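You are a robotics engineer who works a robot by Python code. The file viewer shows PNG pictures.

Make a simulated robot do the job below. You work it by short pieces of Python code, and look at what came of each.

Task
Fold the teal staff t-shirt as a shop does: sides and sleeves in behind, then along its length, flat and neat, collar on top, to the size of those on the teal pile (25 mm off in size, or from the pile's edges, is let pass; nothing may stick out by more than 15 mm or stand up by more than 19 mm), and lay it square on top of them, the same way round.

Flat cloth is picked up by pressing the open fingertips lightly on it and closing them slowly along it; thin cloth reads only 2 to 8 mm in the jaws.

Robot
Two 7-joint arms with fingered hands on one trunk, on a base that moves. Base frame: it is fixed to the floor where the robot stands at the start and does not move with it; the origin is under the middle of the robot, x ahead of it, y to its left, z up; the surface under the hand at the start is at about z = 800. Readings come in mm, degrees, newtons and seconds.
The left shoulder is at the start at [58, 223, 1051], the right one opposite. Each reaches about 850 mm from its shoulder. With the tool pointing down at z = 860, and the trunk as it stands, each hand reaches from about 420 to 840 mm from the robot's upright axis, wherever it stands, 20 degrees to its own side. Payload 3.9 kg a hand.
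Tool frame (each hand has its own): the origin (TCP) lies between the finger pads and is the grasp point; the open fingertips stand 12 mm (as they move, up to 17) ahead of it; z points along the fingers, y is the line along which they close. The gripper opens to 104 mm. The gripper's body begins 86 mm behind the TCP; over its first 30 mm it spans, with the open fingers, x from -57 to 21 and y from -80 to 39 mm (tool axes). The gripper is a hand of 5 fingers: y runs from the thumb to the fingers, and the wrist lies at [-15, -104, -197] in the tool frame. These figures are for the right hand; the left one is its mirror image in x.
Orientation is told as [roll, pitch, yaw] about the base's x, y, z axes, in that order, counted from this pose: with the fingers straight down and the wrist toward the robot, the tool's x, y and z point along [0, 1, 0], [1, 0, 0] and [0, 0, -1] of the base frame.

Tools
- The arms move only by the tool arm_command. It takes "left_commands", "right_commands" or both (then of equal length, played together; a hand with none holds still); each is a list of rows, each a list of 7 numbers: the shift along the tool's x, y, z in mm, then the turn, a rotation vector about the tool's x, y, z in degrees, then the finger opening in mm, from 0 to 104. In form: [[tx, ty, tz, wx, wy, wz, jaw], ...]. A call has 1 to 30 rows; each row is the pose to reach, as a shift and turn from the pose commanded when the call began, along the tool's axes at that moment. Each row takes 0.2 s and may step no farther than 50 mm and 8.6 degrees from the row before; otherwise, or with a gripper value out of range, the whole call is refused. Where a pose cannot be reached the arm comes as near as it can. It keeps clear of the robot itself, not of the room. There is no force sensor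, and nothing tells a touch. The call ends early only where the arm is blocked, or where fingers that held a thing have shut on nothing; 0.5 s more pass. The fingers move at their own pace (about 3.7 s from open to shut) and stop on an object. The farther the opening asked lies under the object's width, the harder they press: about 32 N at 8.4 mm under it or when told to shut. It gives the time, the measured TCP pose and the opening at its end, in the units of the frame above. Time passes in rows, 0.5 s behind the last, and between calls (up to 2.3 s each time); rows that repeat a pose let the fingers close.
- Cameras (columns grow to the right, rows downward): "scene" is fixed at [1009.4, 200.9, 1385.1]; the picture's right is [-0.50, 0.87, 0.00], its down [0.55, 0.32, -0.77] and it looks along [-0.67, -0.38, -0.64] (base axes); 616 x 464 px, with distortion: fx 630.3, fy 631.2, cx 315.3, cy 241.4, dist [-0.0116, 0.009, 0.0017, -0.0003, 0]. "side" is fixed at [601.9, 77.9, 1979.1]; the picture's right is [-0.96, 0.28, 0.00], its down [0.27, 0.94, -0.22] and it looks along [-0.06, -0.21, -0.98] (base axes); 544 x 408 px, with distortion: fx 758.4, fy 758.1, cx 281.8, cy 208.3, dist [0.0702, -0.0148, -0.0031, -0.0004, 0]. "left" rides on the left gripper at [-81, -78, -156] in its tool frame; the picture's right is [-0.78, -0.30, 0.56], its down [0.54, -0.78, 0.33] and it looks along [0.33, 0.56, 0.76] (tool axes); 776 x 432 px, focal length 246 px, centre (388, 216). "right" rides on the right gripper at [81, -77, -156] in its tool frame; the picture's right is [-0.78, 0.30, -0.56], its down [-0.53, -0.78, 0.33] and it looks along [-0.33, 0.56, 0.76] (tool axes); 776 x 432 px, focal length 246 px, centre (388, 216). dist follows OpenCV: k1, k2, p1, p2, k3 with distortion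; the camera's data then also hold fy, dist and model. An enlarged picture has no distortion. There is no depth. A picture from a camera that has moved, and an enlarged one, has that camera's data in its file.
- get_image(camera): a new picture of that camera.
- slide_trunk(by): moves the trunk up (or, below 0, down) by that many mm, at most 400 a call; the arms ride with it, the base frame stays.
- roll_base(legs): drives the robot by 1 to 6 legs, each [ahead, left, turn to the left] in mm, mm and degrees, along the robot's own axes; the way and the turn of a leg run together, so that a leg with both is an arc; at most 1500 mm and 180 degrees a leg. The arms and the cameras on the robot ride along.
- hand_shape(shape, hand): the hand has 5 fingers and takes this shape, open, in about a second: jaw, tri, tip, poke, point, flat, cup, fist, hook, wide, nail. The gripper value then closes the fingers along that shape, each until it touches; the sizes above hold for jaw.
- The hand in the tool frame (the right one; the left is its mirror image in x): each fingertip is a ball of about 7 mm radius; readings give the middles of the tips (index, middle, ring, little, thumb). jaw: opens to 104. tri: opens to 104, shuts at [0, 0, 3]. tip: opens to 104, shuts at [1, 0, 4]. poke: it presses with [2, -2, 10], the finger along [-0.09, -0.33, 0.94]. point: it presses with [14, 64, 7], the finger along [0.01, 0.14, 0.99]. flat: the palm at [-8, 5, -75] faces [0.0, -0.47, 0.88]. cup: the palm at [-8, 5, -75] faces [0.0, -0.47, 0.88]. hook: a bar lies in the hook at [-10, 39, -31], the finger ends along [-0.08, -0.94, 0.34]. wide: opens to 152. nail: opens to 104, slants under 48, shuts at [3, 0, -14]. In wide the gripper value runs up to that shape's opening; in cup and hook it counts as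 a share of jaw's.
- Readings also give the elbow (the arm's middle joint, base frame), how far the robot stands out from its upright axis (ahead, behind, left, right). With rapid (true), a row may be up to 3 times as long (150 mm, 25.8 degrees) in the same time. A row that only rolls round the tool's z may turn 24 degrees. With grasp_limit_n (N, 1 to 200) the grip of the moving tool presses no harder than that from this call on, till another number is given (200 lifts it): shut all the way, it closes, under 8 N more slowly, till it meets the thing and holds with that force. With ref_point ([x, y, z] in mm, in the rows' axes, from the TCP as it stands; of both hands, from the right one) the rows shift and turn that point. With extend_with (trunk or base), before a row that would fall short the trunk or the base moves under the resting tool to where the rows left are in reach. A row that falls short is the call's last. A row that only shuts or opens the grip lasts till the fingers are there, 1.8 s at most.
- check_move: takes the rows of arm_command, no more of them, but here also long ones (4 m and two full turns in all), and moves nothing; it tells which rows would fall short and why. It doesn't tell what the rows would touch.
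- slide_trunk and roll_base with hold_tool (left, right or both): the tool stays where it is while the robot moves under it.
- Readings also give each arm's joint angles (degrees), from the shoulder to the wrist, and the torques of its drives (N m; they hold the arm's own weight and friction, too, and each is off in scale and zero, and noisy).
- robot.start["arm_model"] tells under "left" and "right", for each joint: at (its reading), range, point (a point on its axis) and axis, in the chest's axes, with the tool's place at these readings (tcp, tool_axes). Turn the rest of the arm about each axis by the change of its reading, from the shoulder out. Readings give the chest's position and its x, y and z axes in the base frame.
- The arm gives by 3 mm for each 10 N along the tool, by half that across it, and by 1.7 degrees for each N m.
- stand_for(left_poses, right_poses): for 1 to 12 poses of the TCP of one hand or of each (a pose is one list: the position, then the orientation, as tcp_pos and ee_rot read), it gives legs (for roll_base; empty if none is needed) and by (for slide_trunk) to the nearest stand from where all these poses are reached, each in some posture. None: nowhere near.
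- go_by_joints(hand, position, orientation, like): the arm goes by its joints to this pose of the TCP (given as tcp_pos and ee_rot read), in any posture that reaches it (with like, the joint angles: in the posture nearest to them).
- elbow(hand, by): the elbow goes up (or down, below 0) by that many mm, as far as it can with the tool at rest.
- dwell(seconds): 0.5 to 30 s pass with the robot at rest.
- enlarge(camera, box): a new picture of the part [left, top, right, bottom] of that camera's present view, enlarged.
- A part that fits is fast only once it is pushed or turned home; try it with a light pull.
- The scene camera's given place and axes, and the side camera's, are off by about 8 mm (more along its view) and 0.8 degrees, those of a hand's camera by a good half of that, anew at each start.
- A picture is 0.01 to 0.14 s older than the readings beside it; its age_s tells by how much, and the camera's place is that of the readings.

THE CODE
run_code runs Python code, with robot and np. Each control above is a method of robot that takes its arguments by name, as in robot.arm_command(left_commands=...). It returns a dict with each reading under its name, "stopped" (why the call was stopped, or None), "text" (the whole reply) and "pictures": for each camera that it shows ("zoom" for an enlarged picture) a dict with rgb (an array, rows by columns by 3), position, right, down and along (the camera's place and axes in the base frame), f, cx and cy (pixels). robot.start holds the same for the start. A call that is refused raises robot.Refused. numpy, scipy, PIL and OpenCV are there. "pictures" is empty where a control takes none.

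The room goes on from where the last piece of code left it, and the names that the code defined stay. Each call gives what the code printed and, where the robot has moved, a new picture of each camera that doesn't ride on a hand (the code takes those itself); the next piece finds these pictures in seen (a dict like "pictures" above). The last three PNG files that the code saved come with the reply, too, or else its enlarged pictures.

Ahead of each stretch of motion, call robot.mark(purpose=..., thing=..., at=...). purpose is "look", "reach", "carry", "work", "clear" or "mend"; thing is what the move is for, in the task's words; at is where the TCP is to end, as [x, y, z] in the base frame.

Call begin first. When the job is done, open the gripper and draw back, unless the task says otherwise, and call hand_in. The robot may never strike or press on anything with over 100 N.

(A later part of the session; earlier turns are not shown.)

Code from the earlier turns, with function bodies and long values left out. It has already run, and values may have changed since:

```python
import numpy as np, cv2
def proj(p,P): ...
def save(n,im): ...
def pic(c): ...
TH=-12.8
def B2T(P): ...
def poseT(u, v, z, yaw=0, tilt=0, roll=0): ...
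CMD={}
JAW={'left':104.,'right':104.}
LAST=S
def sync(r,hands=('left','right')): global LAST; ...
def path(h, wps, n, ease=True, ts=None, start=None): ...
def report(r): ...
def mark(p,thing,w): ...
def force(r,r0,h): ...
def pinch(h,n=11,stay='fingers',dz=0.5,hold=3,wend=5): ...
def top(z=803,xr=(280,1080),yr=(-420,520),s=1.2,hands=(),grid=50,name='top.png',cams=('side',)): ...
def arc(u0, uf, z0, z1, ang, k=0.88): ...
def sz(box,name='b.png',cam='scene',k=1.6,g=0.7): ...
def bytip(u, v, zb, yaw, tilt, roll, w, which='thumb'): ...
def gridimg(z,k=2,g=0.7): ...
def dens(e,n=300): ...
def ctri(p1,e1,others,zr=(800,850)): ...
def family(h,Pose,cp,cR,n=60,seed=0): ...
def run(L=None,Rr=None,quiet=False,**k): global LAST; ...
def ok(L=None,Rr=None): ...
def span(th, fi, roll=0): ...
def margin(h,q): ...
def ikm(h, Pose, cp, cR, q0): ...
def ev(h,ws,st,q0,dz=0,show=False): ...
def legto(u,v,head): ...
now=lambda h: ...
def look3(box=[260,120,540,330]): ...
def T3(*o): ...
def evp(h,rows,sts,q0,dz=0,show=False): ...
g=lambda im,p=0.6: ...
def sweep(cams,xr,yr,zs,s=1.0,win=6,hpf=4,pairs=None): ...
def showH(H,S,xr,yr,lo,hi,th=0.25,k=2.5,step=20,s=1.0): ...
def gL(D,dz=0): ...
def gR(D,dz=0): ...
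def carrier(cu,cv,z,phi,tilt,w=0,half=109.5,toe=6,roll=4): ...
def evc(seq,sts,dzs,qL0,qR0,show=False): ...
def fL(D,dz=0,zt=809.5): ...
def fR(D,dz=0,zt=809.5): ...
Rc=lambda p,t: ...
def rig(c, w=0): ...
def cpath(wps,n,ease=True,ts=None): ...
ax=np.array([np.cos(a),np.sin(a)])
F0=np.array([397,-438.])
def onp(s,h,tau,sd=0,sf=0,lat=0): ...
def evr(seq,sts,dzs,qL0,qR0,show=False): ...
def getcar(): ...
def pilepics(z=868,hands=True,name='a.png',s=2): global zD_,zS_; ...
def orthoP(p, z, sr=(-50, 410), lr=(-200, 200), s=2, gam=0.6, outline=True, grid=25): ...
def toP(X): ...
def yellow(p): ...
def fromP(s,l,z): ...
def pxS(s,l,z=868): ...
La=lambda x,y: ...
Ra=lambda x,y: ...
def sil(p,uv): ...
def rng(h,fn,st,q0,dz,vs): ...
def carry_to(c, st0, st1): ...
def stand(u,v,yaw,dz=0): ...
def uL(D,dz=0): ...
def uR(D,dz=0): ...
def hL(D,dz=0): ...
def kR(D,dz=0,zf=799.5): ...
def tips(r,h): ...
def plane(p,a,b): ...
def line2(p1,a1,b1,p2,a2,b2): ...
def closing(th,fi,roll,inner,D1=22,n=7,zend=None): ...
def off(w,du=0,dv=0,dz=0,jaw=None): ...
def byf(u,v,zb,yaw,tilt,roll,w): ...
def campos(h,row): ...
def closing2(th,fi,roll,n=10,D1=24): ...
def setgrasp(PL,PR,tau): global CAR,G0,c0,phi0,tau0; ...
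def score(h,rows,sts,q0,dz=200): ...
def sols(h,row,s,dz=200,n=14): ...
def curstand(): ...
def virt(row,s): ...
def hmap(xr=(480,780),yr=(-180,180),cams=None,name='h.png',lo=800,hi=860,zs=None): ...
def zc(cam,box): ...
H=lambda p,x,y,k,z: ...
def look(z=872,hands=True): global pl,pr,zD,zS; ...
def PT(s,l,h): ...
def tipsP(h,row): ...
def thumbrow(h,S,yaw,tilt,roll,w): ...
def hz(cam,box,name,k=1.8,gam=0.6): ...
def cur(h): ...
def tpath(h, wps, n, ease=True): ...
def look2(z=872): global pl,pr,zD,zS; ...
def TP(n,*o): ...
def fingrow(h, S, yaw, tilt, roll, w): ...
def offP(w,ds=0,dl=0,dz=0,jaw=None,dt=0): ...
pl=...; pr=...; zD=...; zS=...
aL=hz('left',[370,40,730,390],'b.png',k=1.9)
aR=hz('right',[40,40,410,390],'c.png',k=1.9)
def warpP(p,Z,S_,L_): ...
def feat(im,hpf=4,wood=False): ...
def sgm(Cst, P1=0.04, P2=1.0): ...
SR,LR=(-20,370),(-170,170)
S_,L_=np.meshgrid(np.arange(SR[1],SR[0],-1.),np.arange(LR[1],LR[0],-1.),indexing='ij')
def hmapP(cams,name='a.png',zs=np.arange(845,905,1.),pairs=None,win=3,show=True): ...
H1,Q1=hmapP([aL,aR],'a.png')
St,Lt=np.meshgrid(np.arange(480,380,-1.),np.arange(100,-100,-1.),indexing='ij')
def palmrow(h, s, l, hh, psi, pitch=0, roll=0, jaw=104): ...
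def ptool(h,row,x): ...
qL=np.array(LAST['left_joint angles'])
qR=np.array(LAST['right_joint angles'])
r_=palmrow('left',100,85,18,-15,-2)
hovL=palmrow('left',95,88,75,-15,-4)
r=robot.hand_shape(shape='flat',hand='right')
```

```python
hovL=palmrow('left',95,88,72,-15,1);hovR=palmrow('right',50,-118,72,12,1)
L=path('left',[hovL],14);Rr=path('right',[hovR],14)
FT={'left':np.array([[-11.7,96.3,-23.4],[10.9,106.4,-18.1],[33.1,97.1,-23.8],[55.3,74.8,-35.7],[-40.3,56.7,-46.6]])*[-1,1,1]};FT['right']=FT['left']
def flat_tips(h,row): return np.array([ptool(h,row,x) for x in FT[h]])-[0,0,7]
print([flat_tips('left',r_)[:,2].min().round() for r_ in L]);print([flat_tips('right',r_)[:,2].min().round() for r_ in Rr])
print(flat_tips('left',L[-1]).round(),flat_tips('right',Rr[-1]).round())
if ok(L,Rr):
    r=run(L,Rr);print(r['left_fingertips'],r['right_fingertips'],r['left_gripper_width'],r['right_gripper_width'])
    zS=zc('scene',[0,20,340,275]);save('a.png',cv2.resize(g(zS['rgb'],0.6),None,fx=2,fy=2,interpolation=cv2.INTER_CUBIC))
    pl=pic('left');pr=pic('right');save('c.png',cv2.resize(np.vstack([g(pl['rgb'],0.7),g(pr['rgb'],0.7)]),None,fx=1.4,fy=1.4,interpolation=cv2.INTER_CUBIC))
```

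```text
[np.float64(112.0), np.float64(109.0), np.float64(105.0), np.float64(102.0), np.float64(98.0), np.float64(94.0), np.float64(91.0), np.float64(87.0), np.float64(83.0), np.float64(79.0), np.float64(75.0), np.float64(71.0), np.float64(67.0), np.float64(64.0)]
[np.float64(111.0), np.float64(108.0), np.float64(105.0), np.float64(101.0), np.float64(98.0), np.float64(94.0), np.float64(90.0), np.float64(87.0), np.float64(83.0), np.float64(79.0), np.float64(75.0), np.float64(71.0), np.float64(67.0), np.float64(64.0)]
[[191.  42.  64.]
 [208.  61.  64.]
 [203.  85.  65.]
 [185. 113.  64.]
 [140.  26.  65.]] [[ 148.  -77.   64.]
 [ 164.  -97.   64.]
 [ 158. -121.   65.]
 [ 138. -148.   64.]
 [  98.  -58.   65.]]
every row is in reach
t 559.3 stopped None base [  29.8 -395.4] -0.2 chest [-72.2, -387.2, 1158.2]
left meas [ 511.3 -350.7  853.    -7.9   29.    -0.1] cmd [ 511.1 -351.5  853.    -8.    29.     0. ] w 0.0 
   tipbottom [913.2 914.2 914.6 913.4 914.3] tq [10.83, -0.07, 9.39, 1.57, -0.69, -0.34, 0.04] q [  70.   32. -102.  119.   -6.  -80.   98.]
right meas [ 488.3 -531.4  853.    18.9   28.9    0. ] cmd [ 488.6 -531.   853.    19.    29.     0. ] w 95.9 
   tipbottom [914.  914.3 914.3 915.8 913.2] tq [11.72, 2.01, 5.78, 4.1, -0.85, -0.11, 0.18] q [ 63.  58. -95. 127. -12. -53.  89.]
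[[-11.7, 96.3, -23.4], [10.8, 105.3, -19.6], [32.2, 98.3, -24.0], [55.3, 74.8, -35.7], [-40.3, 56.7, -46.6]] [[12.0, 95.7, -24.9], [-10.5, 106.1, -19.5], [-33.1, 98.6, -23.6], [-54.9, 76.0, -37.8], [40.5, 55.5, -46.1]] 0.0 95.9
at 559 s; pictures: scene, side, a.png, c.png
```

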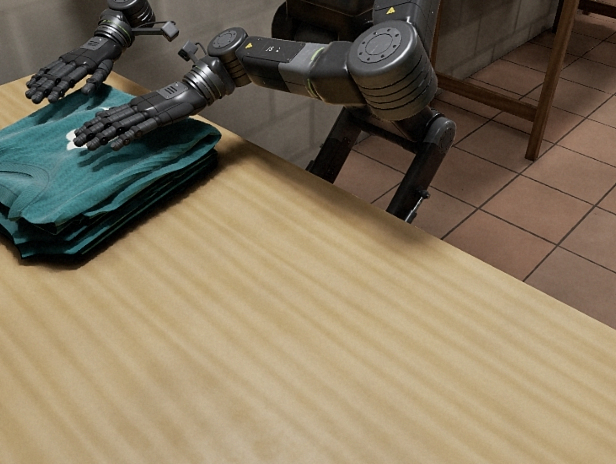

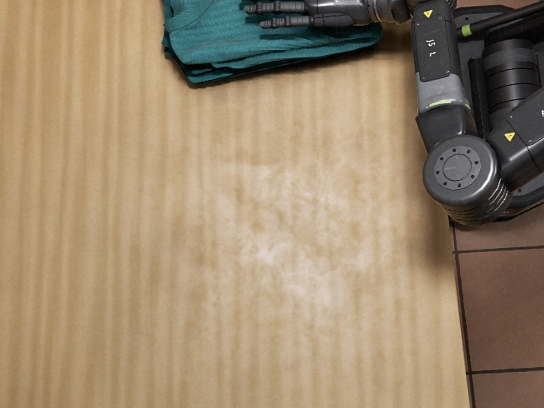

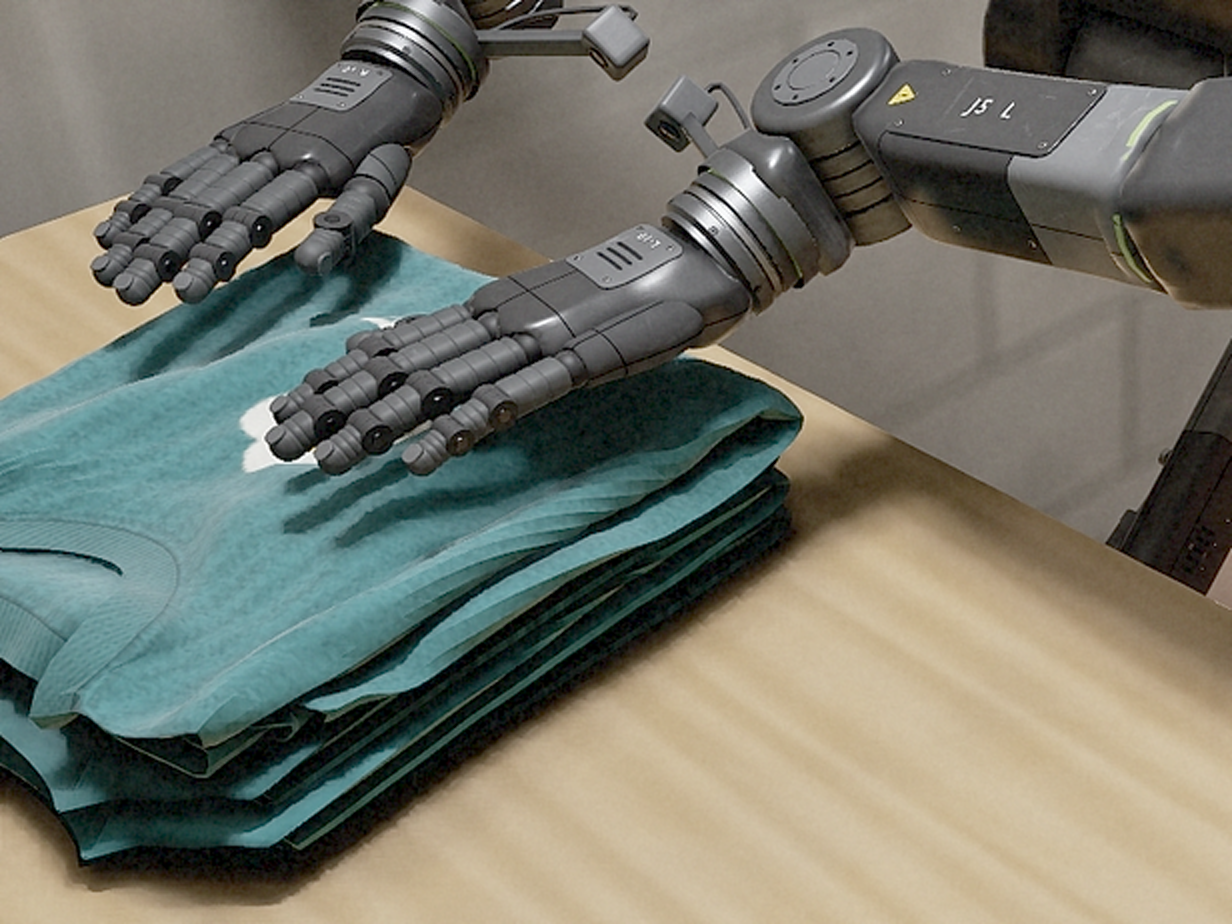

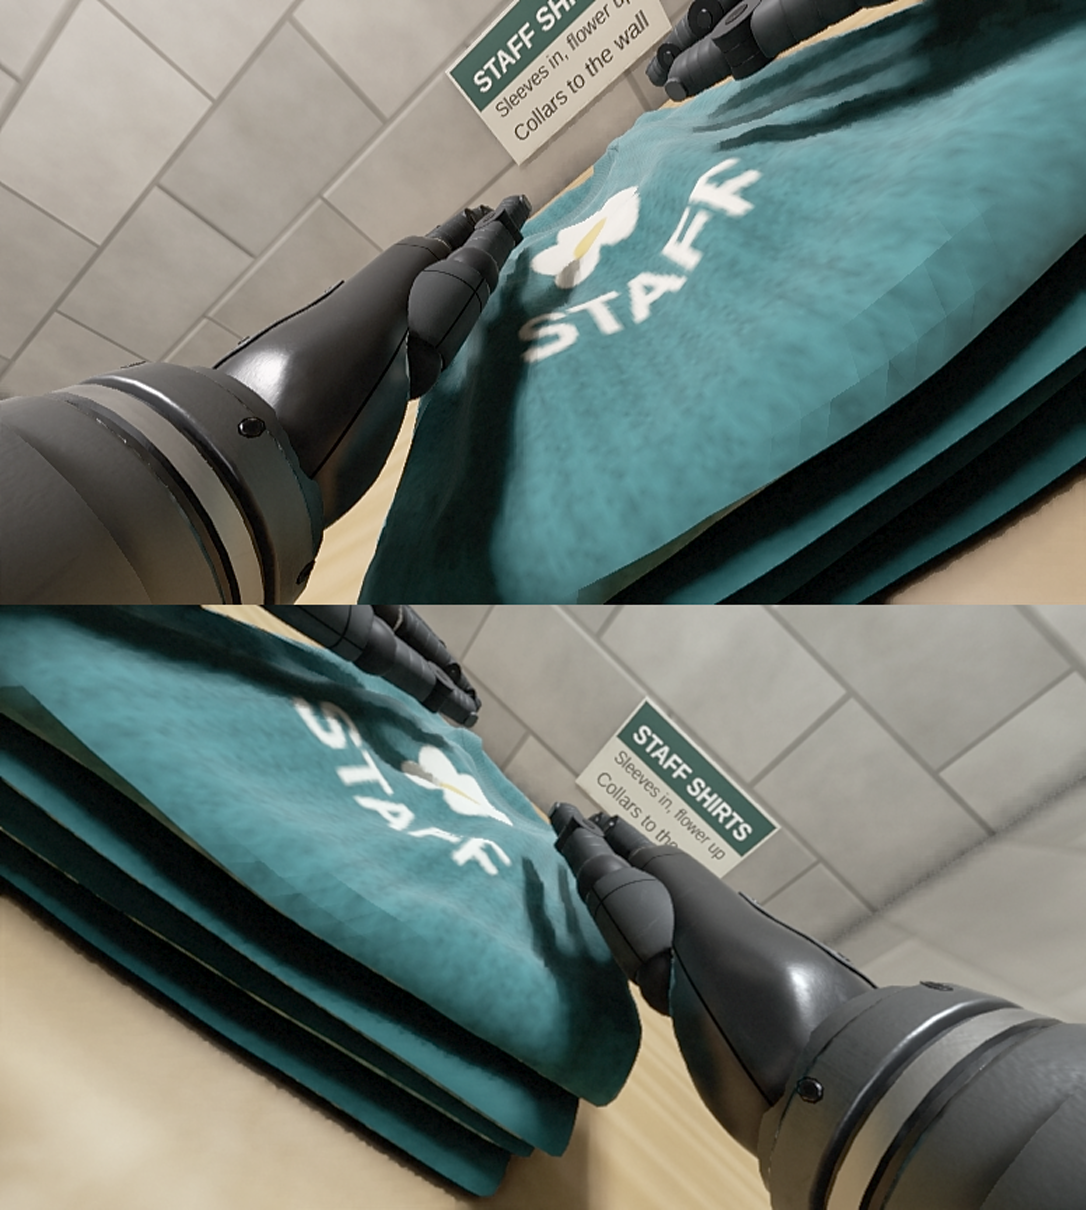

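```python
bS=zS;bL,bR=pl,pr
pL=palmrow('left',95,88,23,-15,1);pR=palmrow('right',50,-118,23,12,1)
run(path('left',[pL],7),path('right',[pR],7))
zS=zc('scene',[0,20,340,275]);save('a.png',cv2.resize(g(zS['rgb'],0.6),None,fx=2,fy=2,interpolation=cv2.INTER_CUBIC))
pl=pic('left');pr=pic('right');save('c.png',cv2.resize(np.vstack([g(pl['rgb'],0.7),g(pr['rgb'],0.7)]),None,fx=1.4,fy=1.4,interpolation=cv2.INTER_CUBIC))
```

```text
t 561.2 stopped None base [  29.8 -395.4] -0.2 chest [-72.3, -387.2, 1157.1]
left meas [ 510.7 -351.3  804.5   -7.9   29.    -0.1] cmd [ 511.1 -351.5  804.    -8.    29.     0. ] w 0.0 
   tipbottom [864.7 867.8 866.1 864.9 865.8] tq [10.22, 1.86, 7.42, 2.06, -0.41, -0.32, 0.02] q [  66.   30. -105.  113.  -12.  -77.  101.]
right meas [ 488.6 -531.   805.1   18.9   29.    -0. ] cmd [ 488.6 -531.   804.    19.    29.     0. ] w 0.0 
   tipbottom [867.1 866.6 865.9 868.  867.1] tq [10.73, 3.11, 4.86, 3.76, -0.65, -0.19, 0.2] q [ 57.  55. -96. 121. -21. -51.  95.]
at 561 s; pictures: scene, side, a.png, c.png
```

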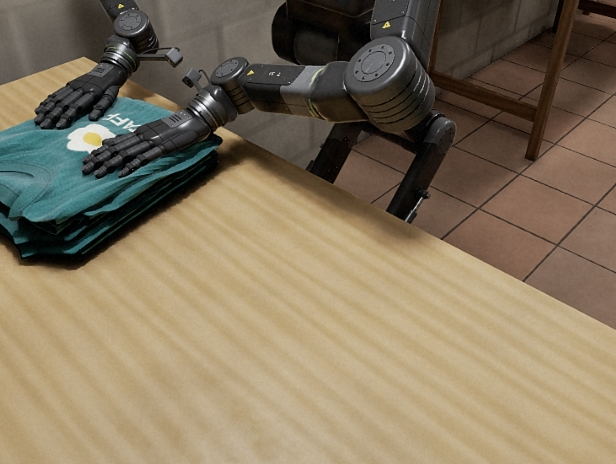

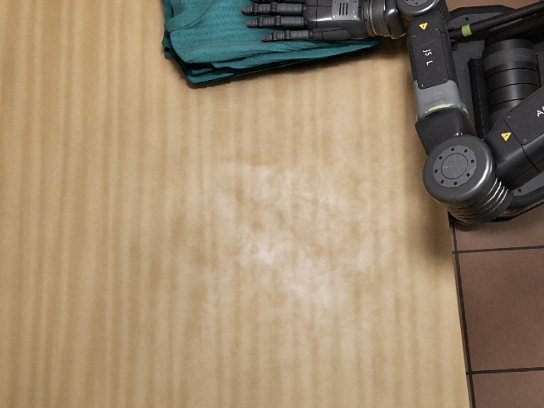

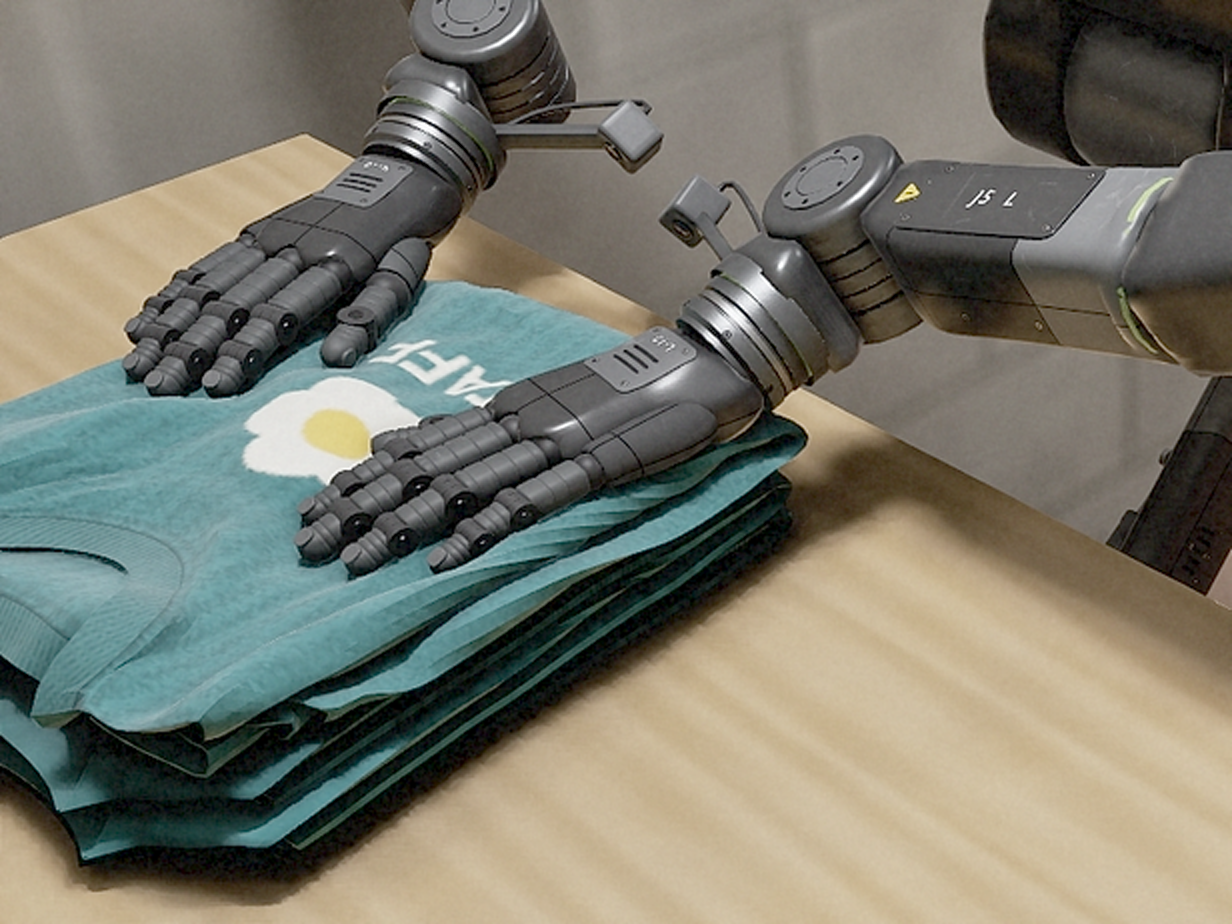

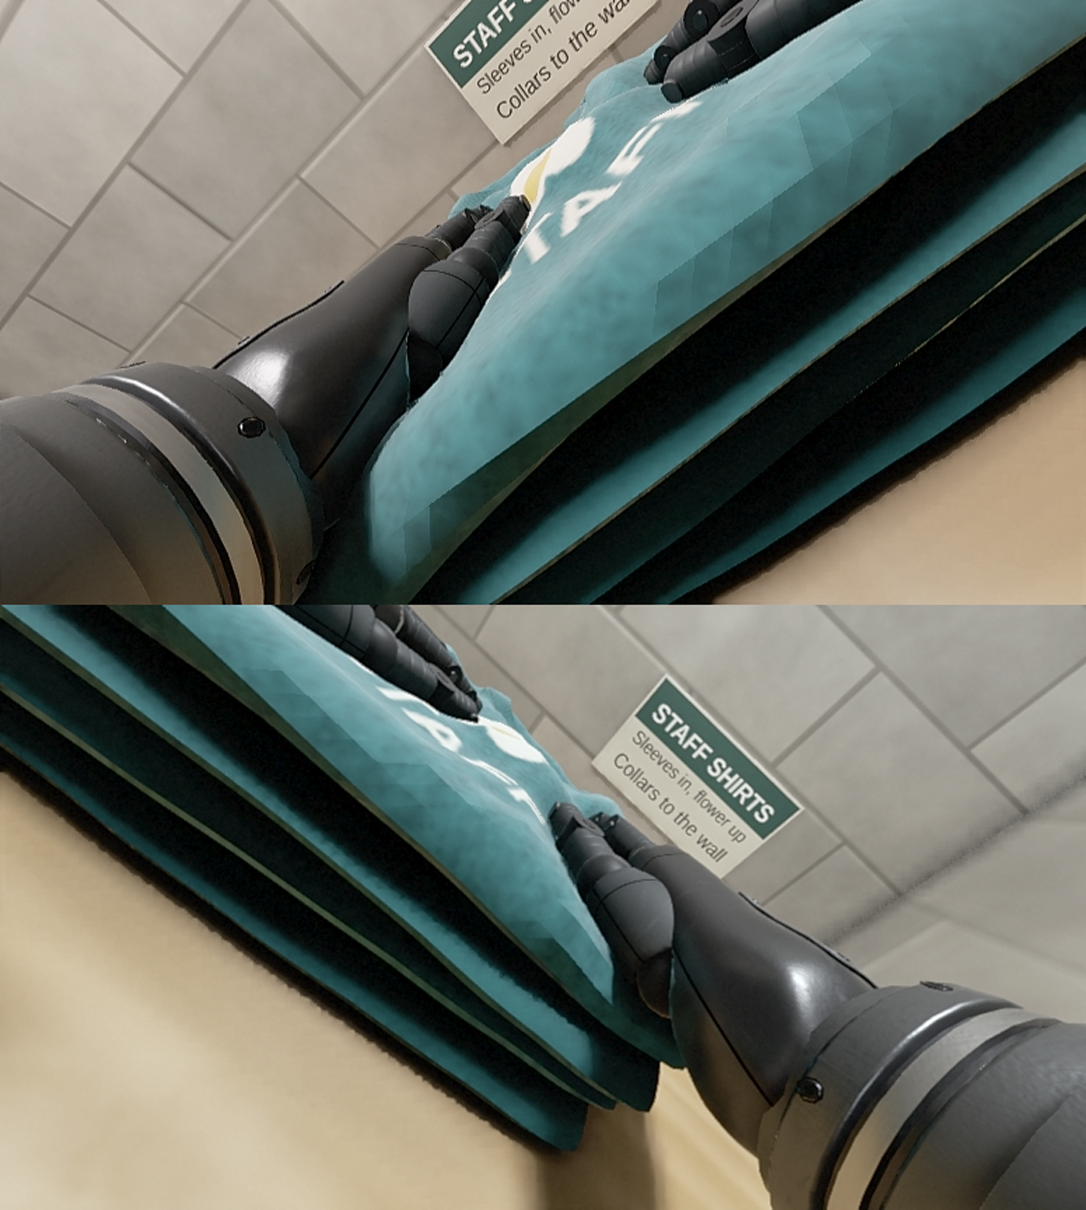

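```python
pL=palmrow('left',95,88,17,-15,1);pR=palmrow('right',50,-118,17,12,1)
run(np.vstack([path('left',[pL],3),[pL]*2]),np.vstack([path('right',[pR],3),[pR]*2]))
hL=palmrow('left',48,120,66,-6,1);hR=palmrow('right',135,-70,66,3,0)
L=path('left',[palmrow('left',95,88,55,-15,1),hL],10);Rr=path('right',[palmrow('right',50,-118,55,12,1),hR],10)
if ok(L,Rr):
    run(L,Rr)
    zS=zc('scene',[0,20,340,275]);save('a.png',cv2.resize(g(zS['rgb'],0.6),None,fx=2,fy=2,interpolation=cv2.INTER_CUBIC))
    pl=pic('left');pr=pic('right');save('c.png',cv2.resize(np.vstack([g(pl['rgb'],0.7),g(pr['rgb'],0.7)]),None,fx=1.4,fy=1.4,interpolation=cv2.INTER_CUBIC))
```

```text
t 562.9 stopped None base [  29.8 -395.4] -0.2 chest [-72.4, -387.2, 1157.0]
left meas [ 510.8 -350.7  799.3   -7.9   29.    -0.1] cmd [ 511.1 -351.5  798.    -8.    29.     0. ] w 0.0 
   tipbottom [861.3 859.3 860.9 861.3 860.8] tq [9.81, 1.48, 7.01, 1.63, -0.36, -0.21, 0.02] q [  65.   30. -105.  112.  -13.  -77.  102.]
right meas [ 487.7 -530.6  798.9   18.9   29.    -0. ] cmd [ 488.6 -531.   798.    19.    29.     0. ] w 0.0 
   tipbottom [860.9 861.3 859.9 861.8 860.1] tq [10.44, 3.36, 4.7, 3.37, -0.57, -0.17, 0.19] q [ 56.  54. -96. 120. -22. -51.  95.]
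every row is in reach
t 565.8 stopped None base [  29.8 -395.4] -0.2 chest [-71.7, -387.0, 1157.9]
left meas [ 462.7 -319.8  846.9    0.9   28.9   -0.1] cmd [ 462.1 -320.5  847.     1.    29.    -0. ] w 0.0 
   tipbottom [908.7 909.  908.4 909.  908.4] tq [10.0, 0.88, 7.86, 2.58, -0.69, -0.37, 0.01] q [  66.   32. -104.  127.  -10.  -96.  101.]
right meas [ 568.4 -477.6  847.4   10.    27.9    0.1] cmd [ 568.5 -477.8  846.4   10.    28.     0. ] w 95.9 
   tipbottom [907.7 907.5 907.1 909.3 908.6] tq [14.33, 1.15, 6.15, 3.41, -1.08, 0.02, 0.27] q [ 67.  39. -93. 111.  -3. -63.  89.]
at 566 s; pictures: scene, side, a.png, c.png
```

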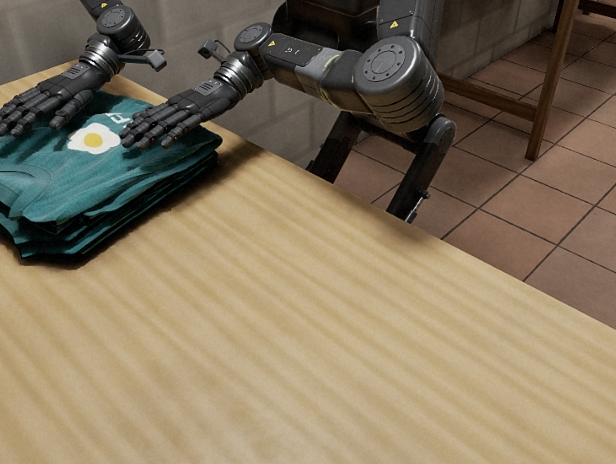

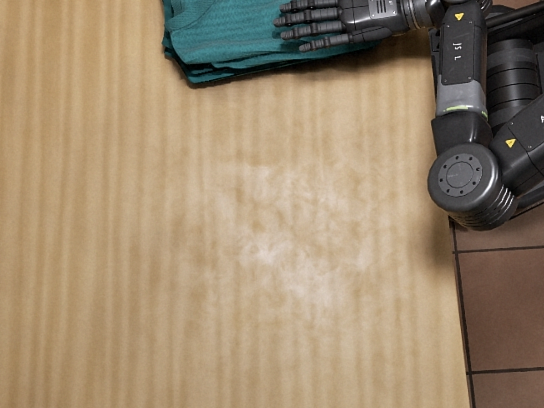

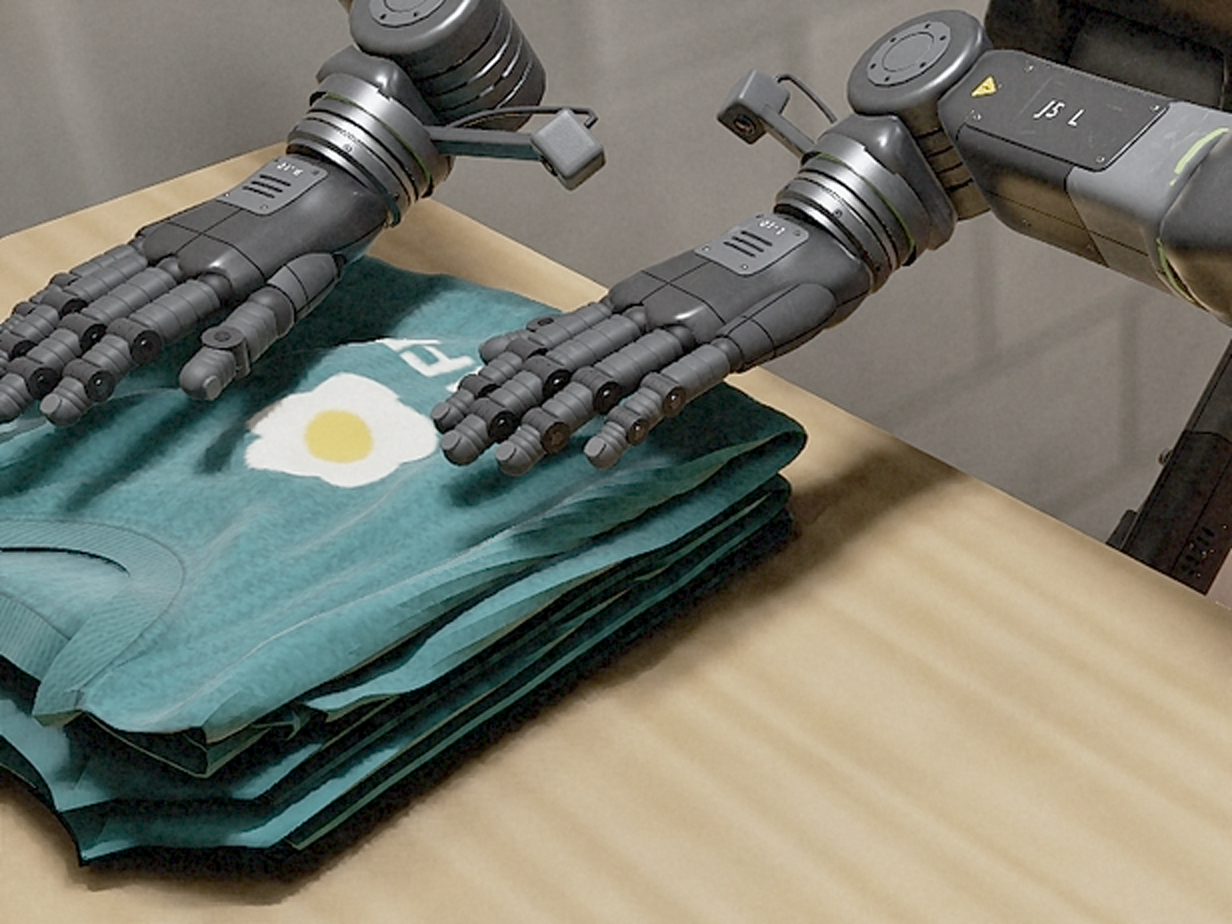

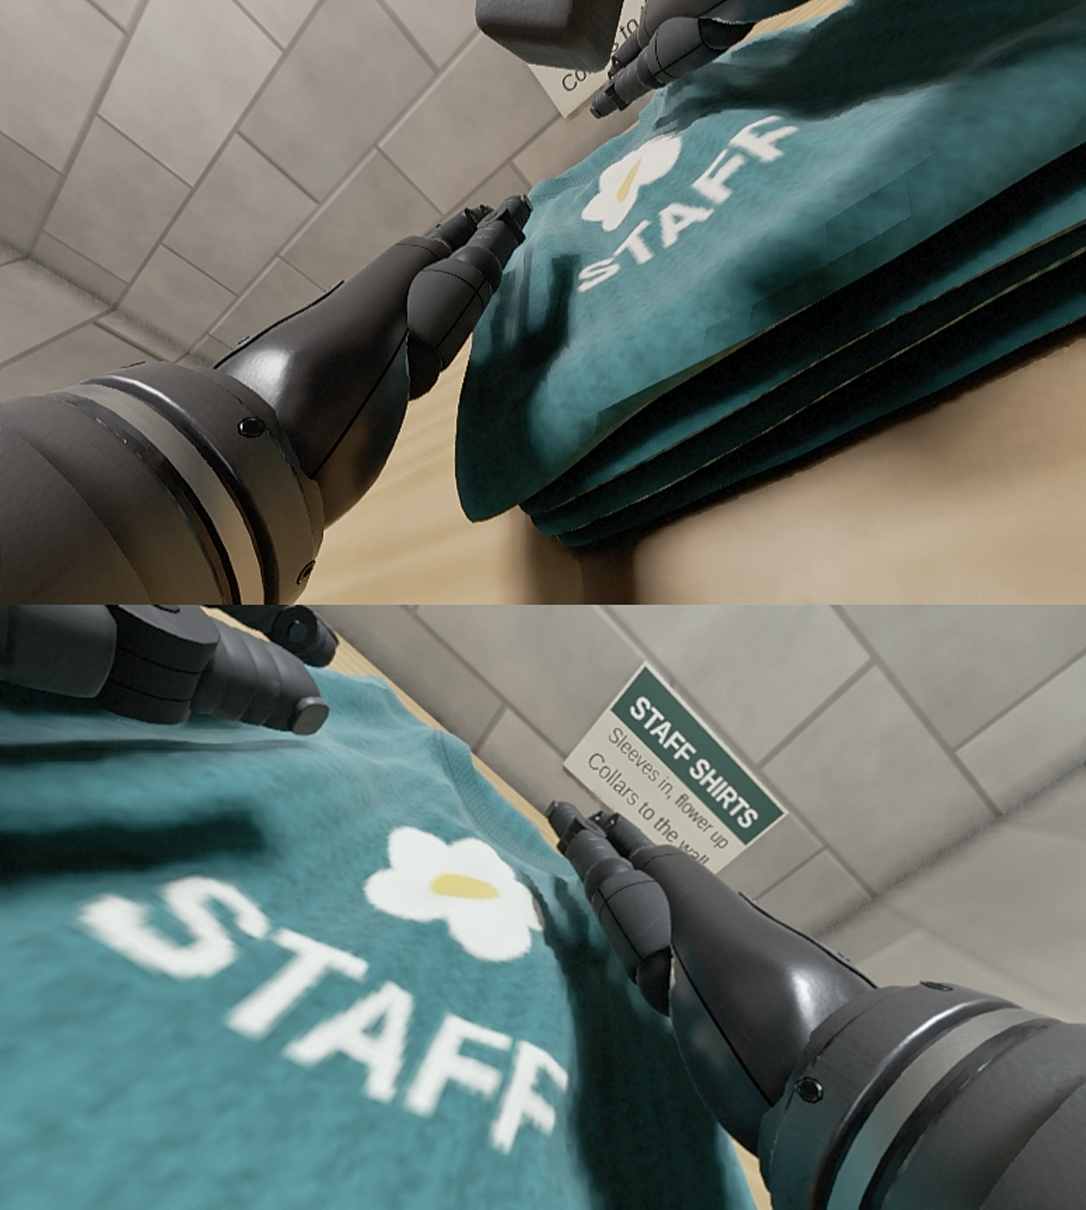

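```python
pL=palmrow('left',48,116,18,-6,1);pR=palmrow('right',135,-70,18,3,0)
run(np.vstack([path('left',[pL],7),[pL]*2]),np.vstack([path('right',[pR],7),[pR]*2]))
hL=palmrow('left',185,108,72,-8,-3);hR=palmrow('right',150,-118,72,10,-3)
L=path('left',[palmrow('left',50,116,55,-6,1),hL],12);Rr=path('right',[palmrow('right',135,-70,55,3,0),palmrow('right',138,-105,68,9,-2),hR],12,ts=[0,0.25,0.6,1])
for a,b in zip(L,Rr): print(np.linalg.norm(ptool('left',a,[81,-77,-156])-ptool('right',b,[81,-77,-156])).round(),end=' ')
if ok(L,Rr):
    run(L,Rr)
    zS=zc('scene',[0,20,340,275]);save('a.png',cv2.resize(g(zS['rgb'],0.6),None,fx=2,fy=2,interpolation=cv2.INTER_CUBIC))
    pl=pic('left');pr=pic('right');save('c.png',cv2.resize(np.vstack([g(pl['rgb'],0.7),g(pr['rgb'],0.7)]),None,fx=1.4,fy=1.4,interpolation=cv2.INTER_CUBIC))
```

```text
t 568.0 stopped None base [  29.8 -395.4] -0.2 chest [-72.0, -386.7, 1157.6]
left meas [ 462.8 -323.8  799.9    0.9   29.    -0.2] cmd [ 462.6 -324.5  799.     1.    29.    -0. ] w 0.0 
   tipbottom [862.  862.1 861.2 862.  861.9] tq [9.56, 1.54, 7.01, 2.51, -0.49, -0.32, -0.01] q [  62.   31. -107.  120.  -16.  -93.  105.]
right meas [ 568.4 -476.8  800.    10.1   27.9    0.2] cmd [ 568.5 -477.8  798.4   10.    28.     0. ] w 95.9 
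   tipbottom [860.3 860.1 859.9 861.8 861.2] tq [13.09, 1.11, 5.29, 3.42, -0.66, -0.15, 0.2] q [ 62.  37. -94. 105. -10. -60.  93.]
95.0 95.0 94.0 91.0 87.0 87.0 86.0 82.0 81.0 84.0 88.0 92.0 every row is in reach
t 571.9 stopped None base [  29.8 -395.4] -0.2 chest [-71.3, -387.1, 1157.6]
left meas [ 594.3 -316.5  850.3   -0.9   25.1   -0.1] cmd [ 594.5 -316.7  850.9   -1.    25.     0. ] w 0.0 
   tipbottom [905.8 906.8 906.5 909.1 910. ] tq [13.06, 0.88, 10.15, 1.04, -0.66, -0.24, 0.02] q [ 74.  31. -98. 104.   5. -71.  95.]
right meas [ 583.6 -520.8  851.4   16.8   25.4   -0.1] cmd [ 583.9 -521.2  850.9   17.    25.    -0. ] w 95.9 
   tipbottom [908.4 907.8 908.1 911.2 910.9] tq [14.76, 1.05, 6.74, 2.64, -0.81, 0.06, 0.24] q [ 72.  47. -95. 109.   4. -47.  84.]
at 572 s; pictures: scene, side, a.png, c.png
```

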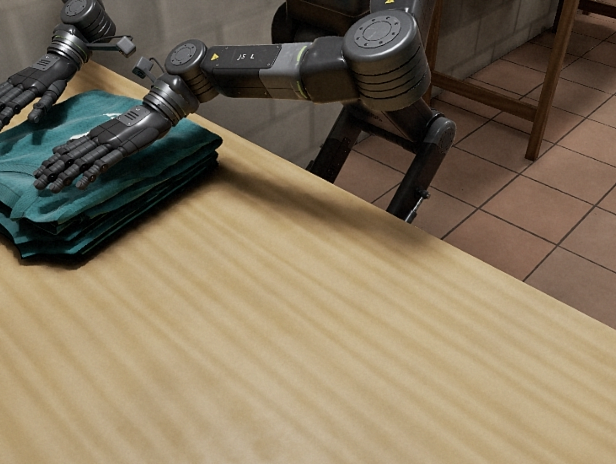

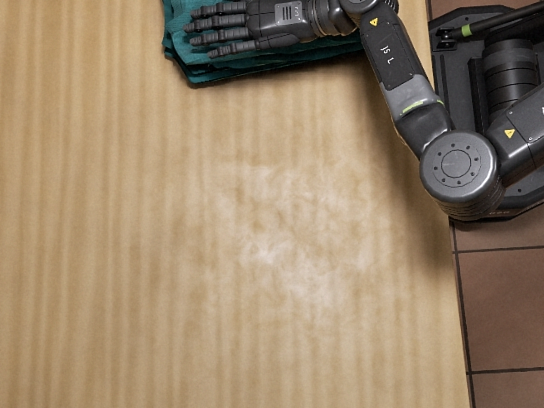

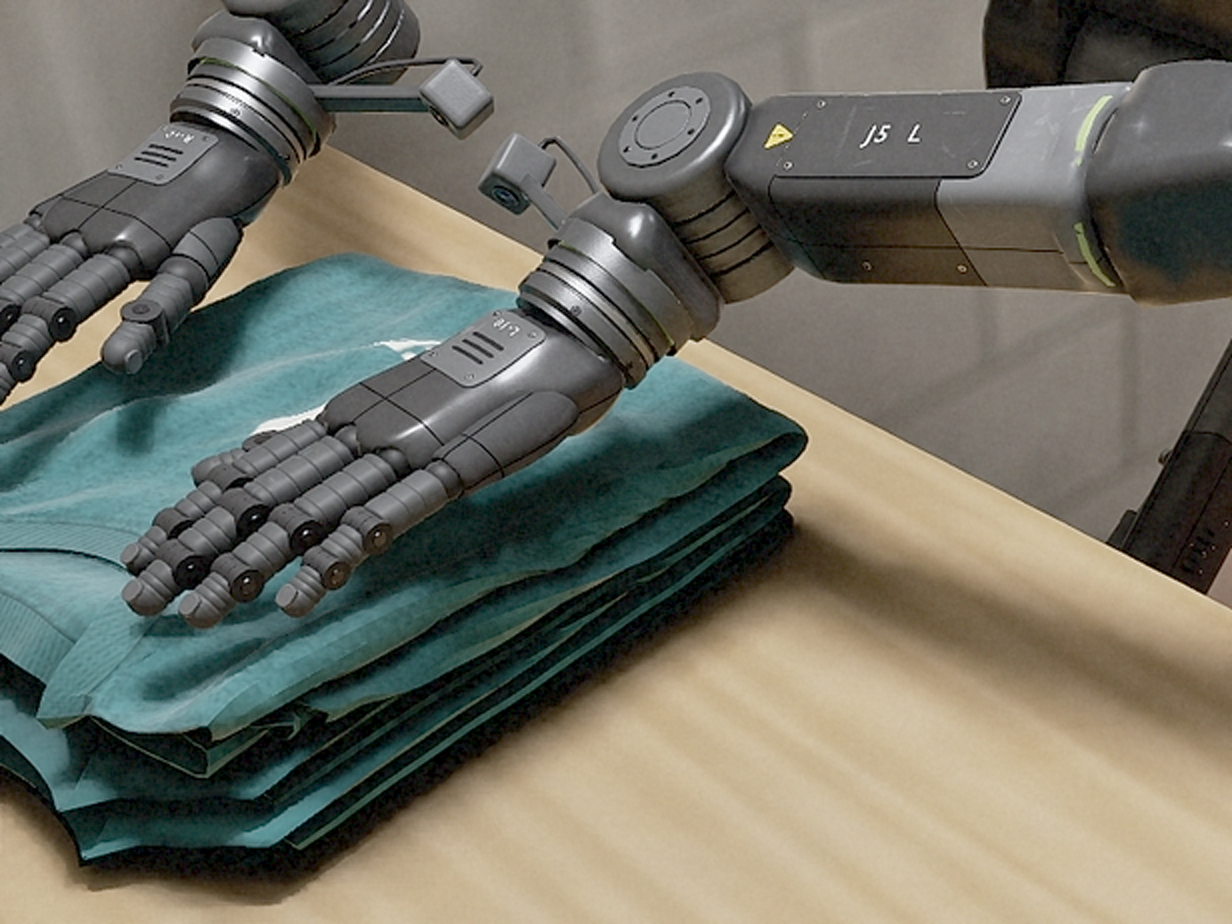

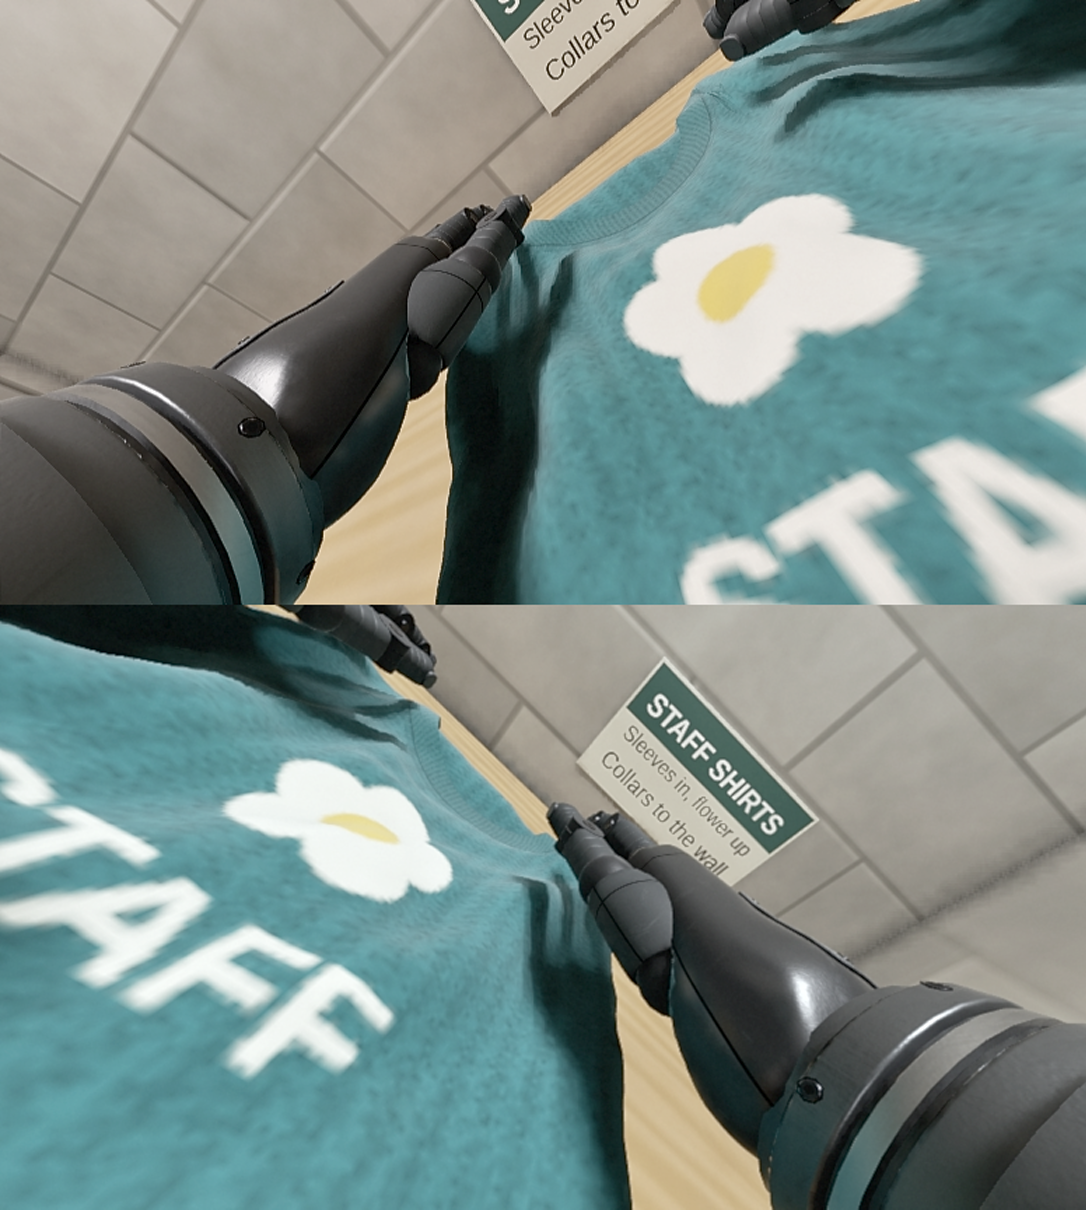

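```python
pL=palmrow('left',185,108,23,-8,-3);pR=palmrow('right',150,-116,23,10,-3)
run(np.vstack([path('left',[pL],7),[pL]*2]),np.vstack([path('right',[pR],7),[pR]*2]))
# left: collar point; right: up to a viewing pose
vR=[*PT(205,-160,185),7,-32,10,104];vL=[*PT(205,160,185),7,-32,-10,104]
cL=palmrow('left',218,74,30,-8,-6)
L=path('left',[palmrow('left',187,106,56,-8,-4),palmrow('left',216,78,60,-8,-6),cL],14,ts=[0,0.3,0.62,1]);L=np.vstack([L,[cL]*2])
Rr=path('right',[palmrow('right',150,-120,70,10,-4),vR],16,ts=[0,0.25,1])
print([flat_tips('right',r_)[:,2].min().round() for r_ in Rr]);print(flat_tips('left',cL).round())
print([np.linalg.norm(ptool('left',a,[81,-77,-156])-ptool('right',b,[81,-77,-156])).round() for a,b in zip(L,Rr)])
print(np.abs(np.diff(Rr[:,4])).max())
```

```text
t 574.2 stopped None base [  29.8 -395.4] -0.2 chest [-71.8, -387.0, 1158.2]
left meas [ 594.3 -316.7  802.3   -0.9   25.2   -0.2] cmd [ 594.5 -316.7  801.9   -1.    25.     0. ] w 0.0 
   tipbottom [858.7 858.9 858.6 861.1 862.2] tq [11.92, 1.36, 8.72, 1.13, -0.36, -0.28, 0.0] q [  69.   29. -100.   99.   -1.  -68.   98.]
right meas [ 583.9 -519.   802.5   16.8   25.4   -0.1] cmd [ 583.7 -519.3  801.9   17.    25.     0. ] w 95.9 
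   tipbottom [859.5 858.3 859.2 862.3 862. ] tq [14.0, 1.77, 5.66, 2.78, -0.6, -0.14, 0.2] q [ 66.  44. -95. 103.  -5. -44.  88.]
[np.float64(14.0), np.float64(22.0), np.float64(32.0), np.float64(43.0), np.float64(57.0), np.float64(70.0), np.float64(82.0), np.float64(94.0), np.float64(103.0), np.float64(111.0), np.float64(117.0), np.float64(122.0), np.float64(126.0), np.float64(130.0), np.float64(133.0), np.float64(135.0)]
[[318.  40.   9.]
 [333.  61.   8.]
 [325.  84.  10.]
 [303. 110.  13.]
 [269.  18.  16.]]
[np.float64(91.0), np.float64(91.0), np.float64(92.0), np.float64(93.0), np.float64(95.0), np.float64(97.0), np.float64(102.0), np.float64(114.0), np.float64(133.0), np.float64(162.0), np.float64(195.0), np.float64(231.0), np.float64(266.0), np.float64(298.0), np.float64(320.0), np.float64(338.0)]
6.843710152817491
at 574 s; pictures: scene, side
```

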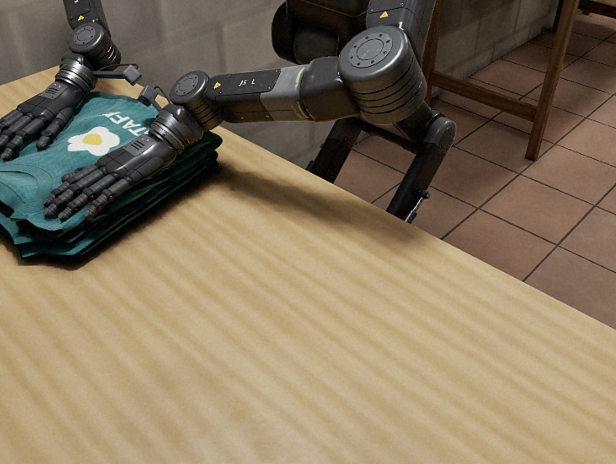

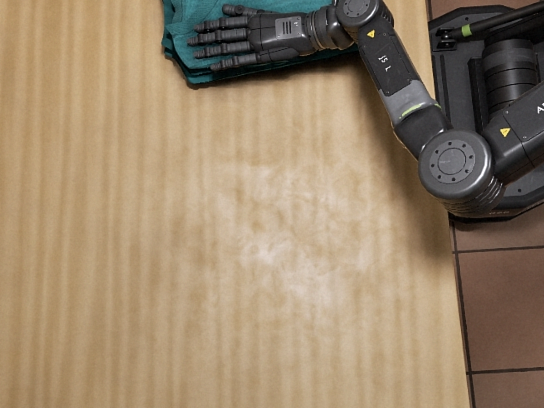

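```python
vR=[*PT(180,-160,185),7,-28,10,104];vL=[*PT(190,160,185),7,-28,-10,104]
Rr=path('right',[palmrow('right',150,-120,75,10,-4),vR],16,ts=[0,0.22,1])
if ok(L,Rr):
    run(L,Rr,quiet=True)
    L2=path('left',[palmrow('left',218,78,70,-8,-7),vL],13,ts=[0,0.25,1])
    if ok(L2):
        mark('clear','teal staff t-shirt',vL);run(L2)
def measure():
    global zS,zD,pl,pr,aL,aR,H1,Q1
    zS=zc('scene',[0,50,300,275]);zD=zc('side',[130,0,410,140]);pl=pic('left');pr=pic('right')
    aL=zc('left',[330,50,730,420]);aR=zc('right',[46,50,446,420])
    save('a.png',cv2.resize(g(zS['rgb'],0.65),None,fx=2,fy=2,interpolation=cv2.INTER_CUBIC))
    save('b.png',np.hstack([orthoP(aL,870),orthoP(aR,870)]))
    H1,Q1=hmapP([aL,aR],'c.png')
measure()
```

```text
every row is in reach
every row is in reach
t 584.2 stopped None base [  29.8 -395.4] -0.2 chest [-70.5, -386.9, 1157.9]
left meas [ 564.9 -255.9 1034.6    6.9  -28.   -10.1] cmd [ 566.1 -256.  1034.     7.   -28.   -10. ] w 95.9 
   tipbottom [1005.2  994.   997.6 1015.9 1048.7] tq [14.87, -0.34, 9.36, -0.69, -0.1, 0.33, -0.02] q [ 95.  33. -76.  79.  86. -94.  59.]
right meas [ 595.  -574.8 1033.3    7.   -27.8   10. ] cmd [ 595.2 -574.9 1034.     7.   -28.    10. ] w 95.9 
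   tipbottom [1005.4  991.9  997.1 1015.4 1047. ] tq [19.05, -1.17, 5.99, -0.16, 0.03, 0.29, 0.18] q [105.  32. -94.  66. 101. -84.  32.]
h percentiles 5,25,50,75,95,99,max [14. 18. 21. 24. 27. 30. 33.]
at 584 s; pictures: scene, side, a.png, b.png, c.png
```

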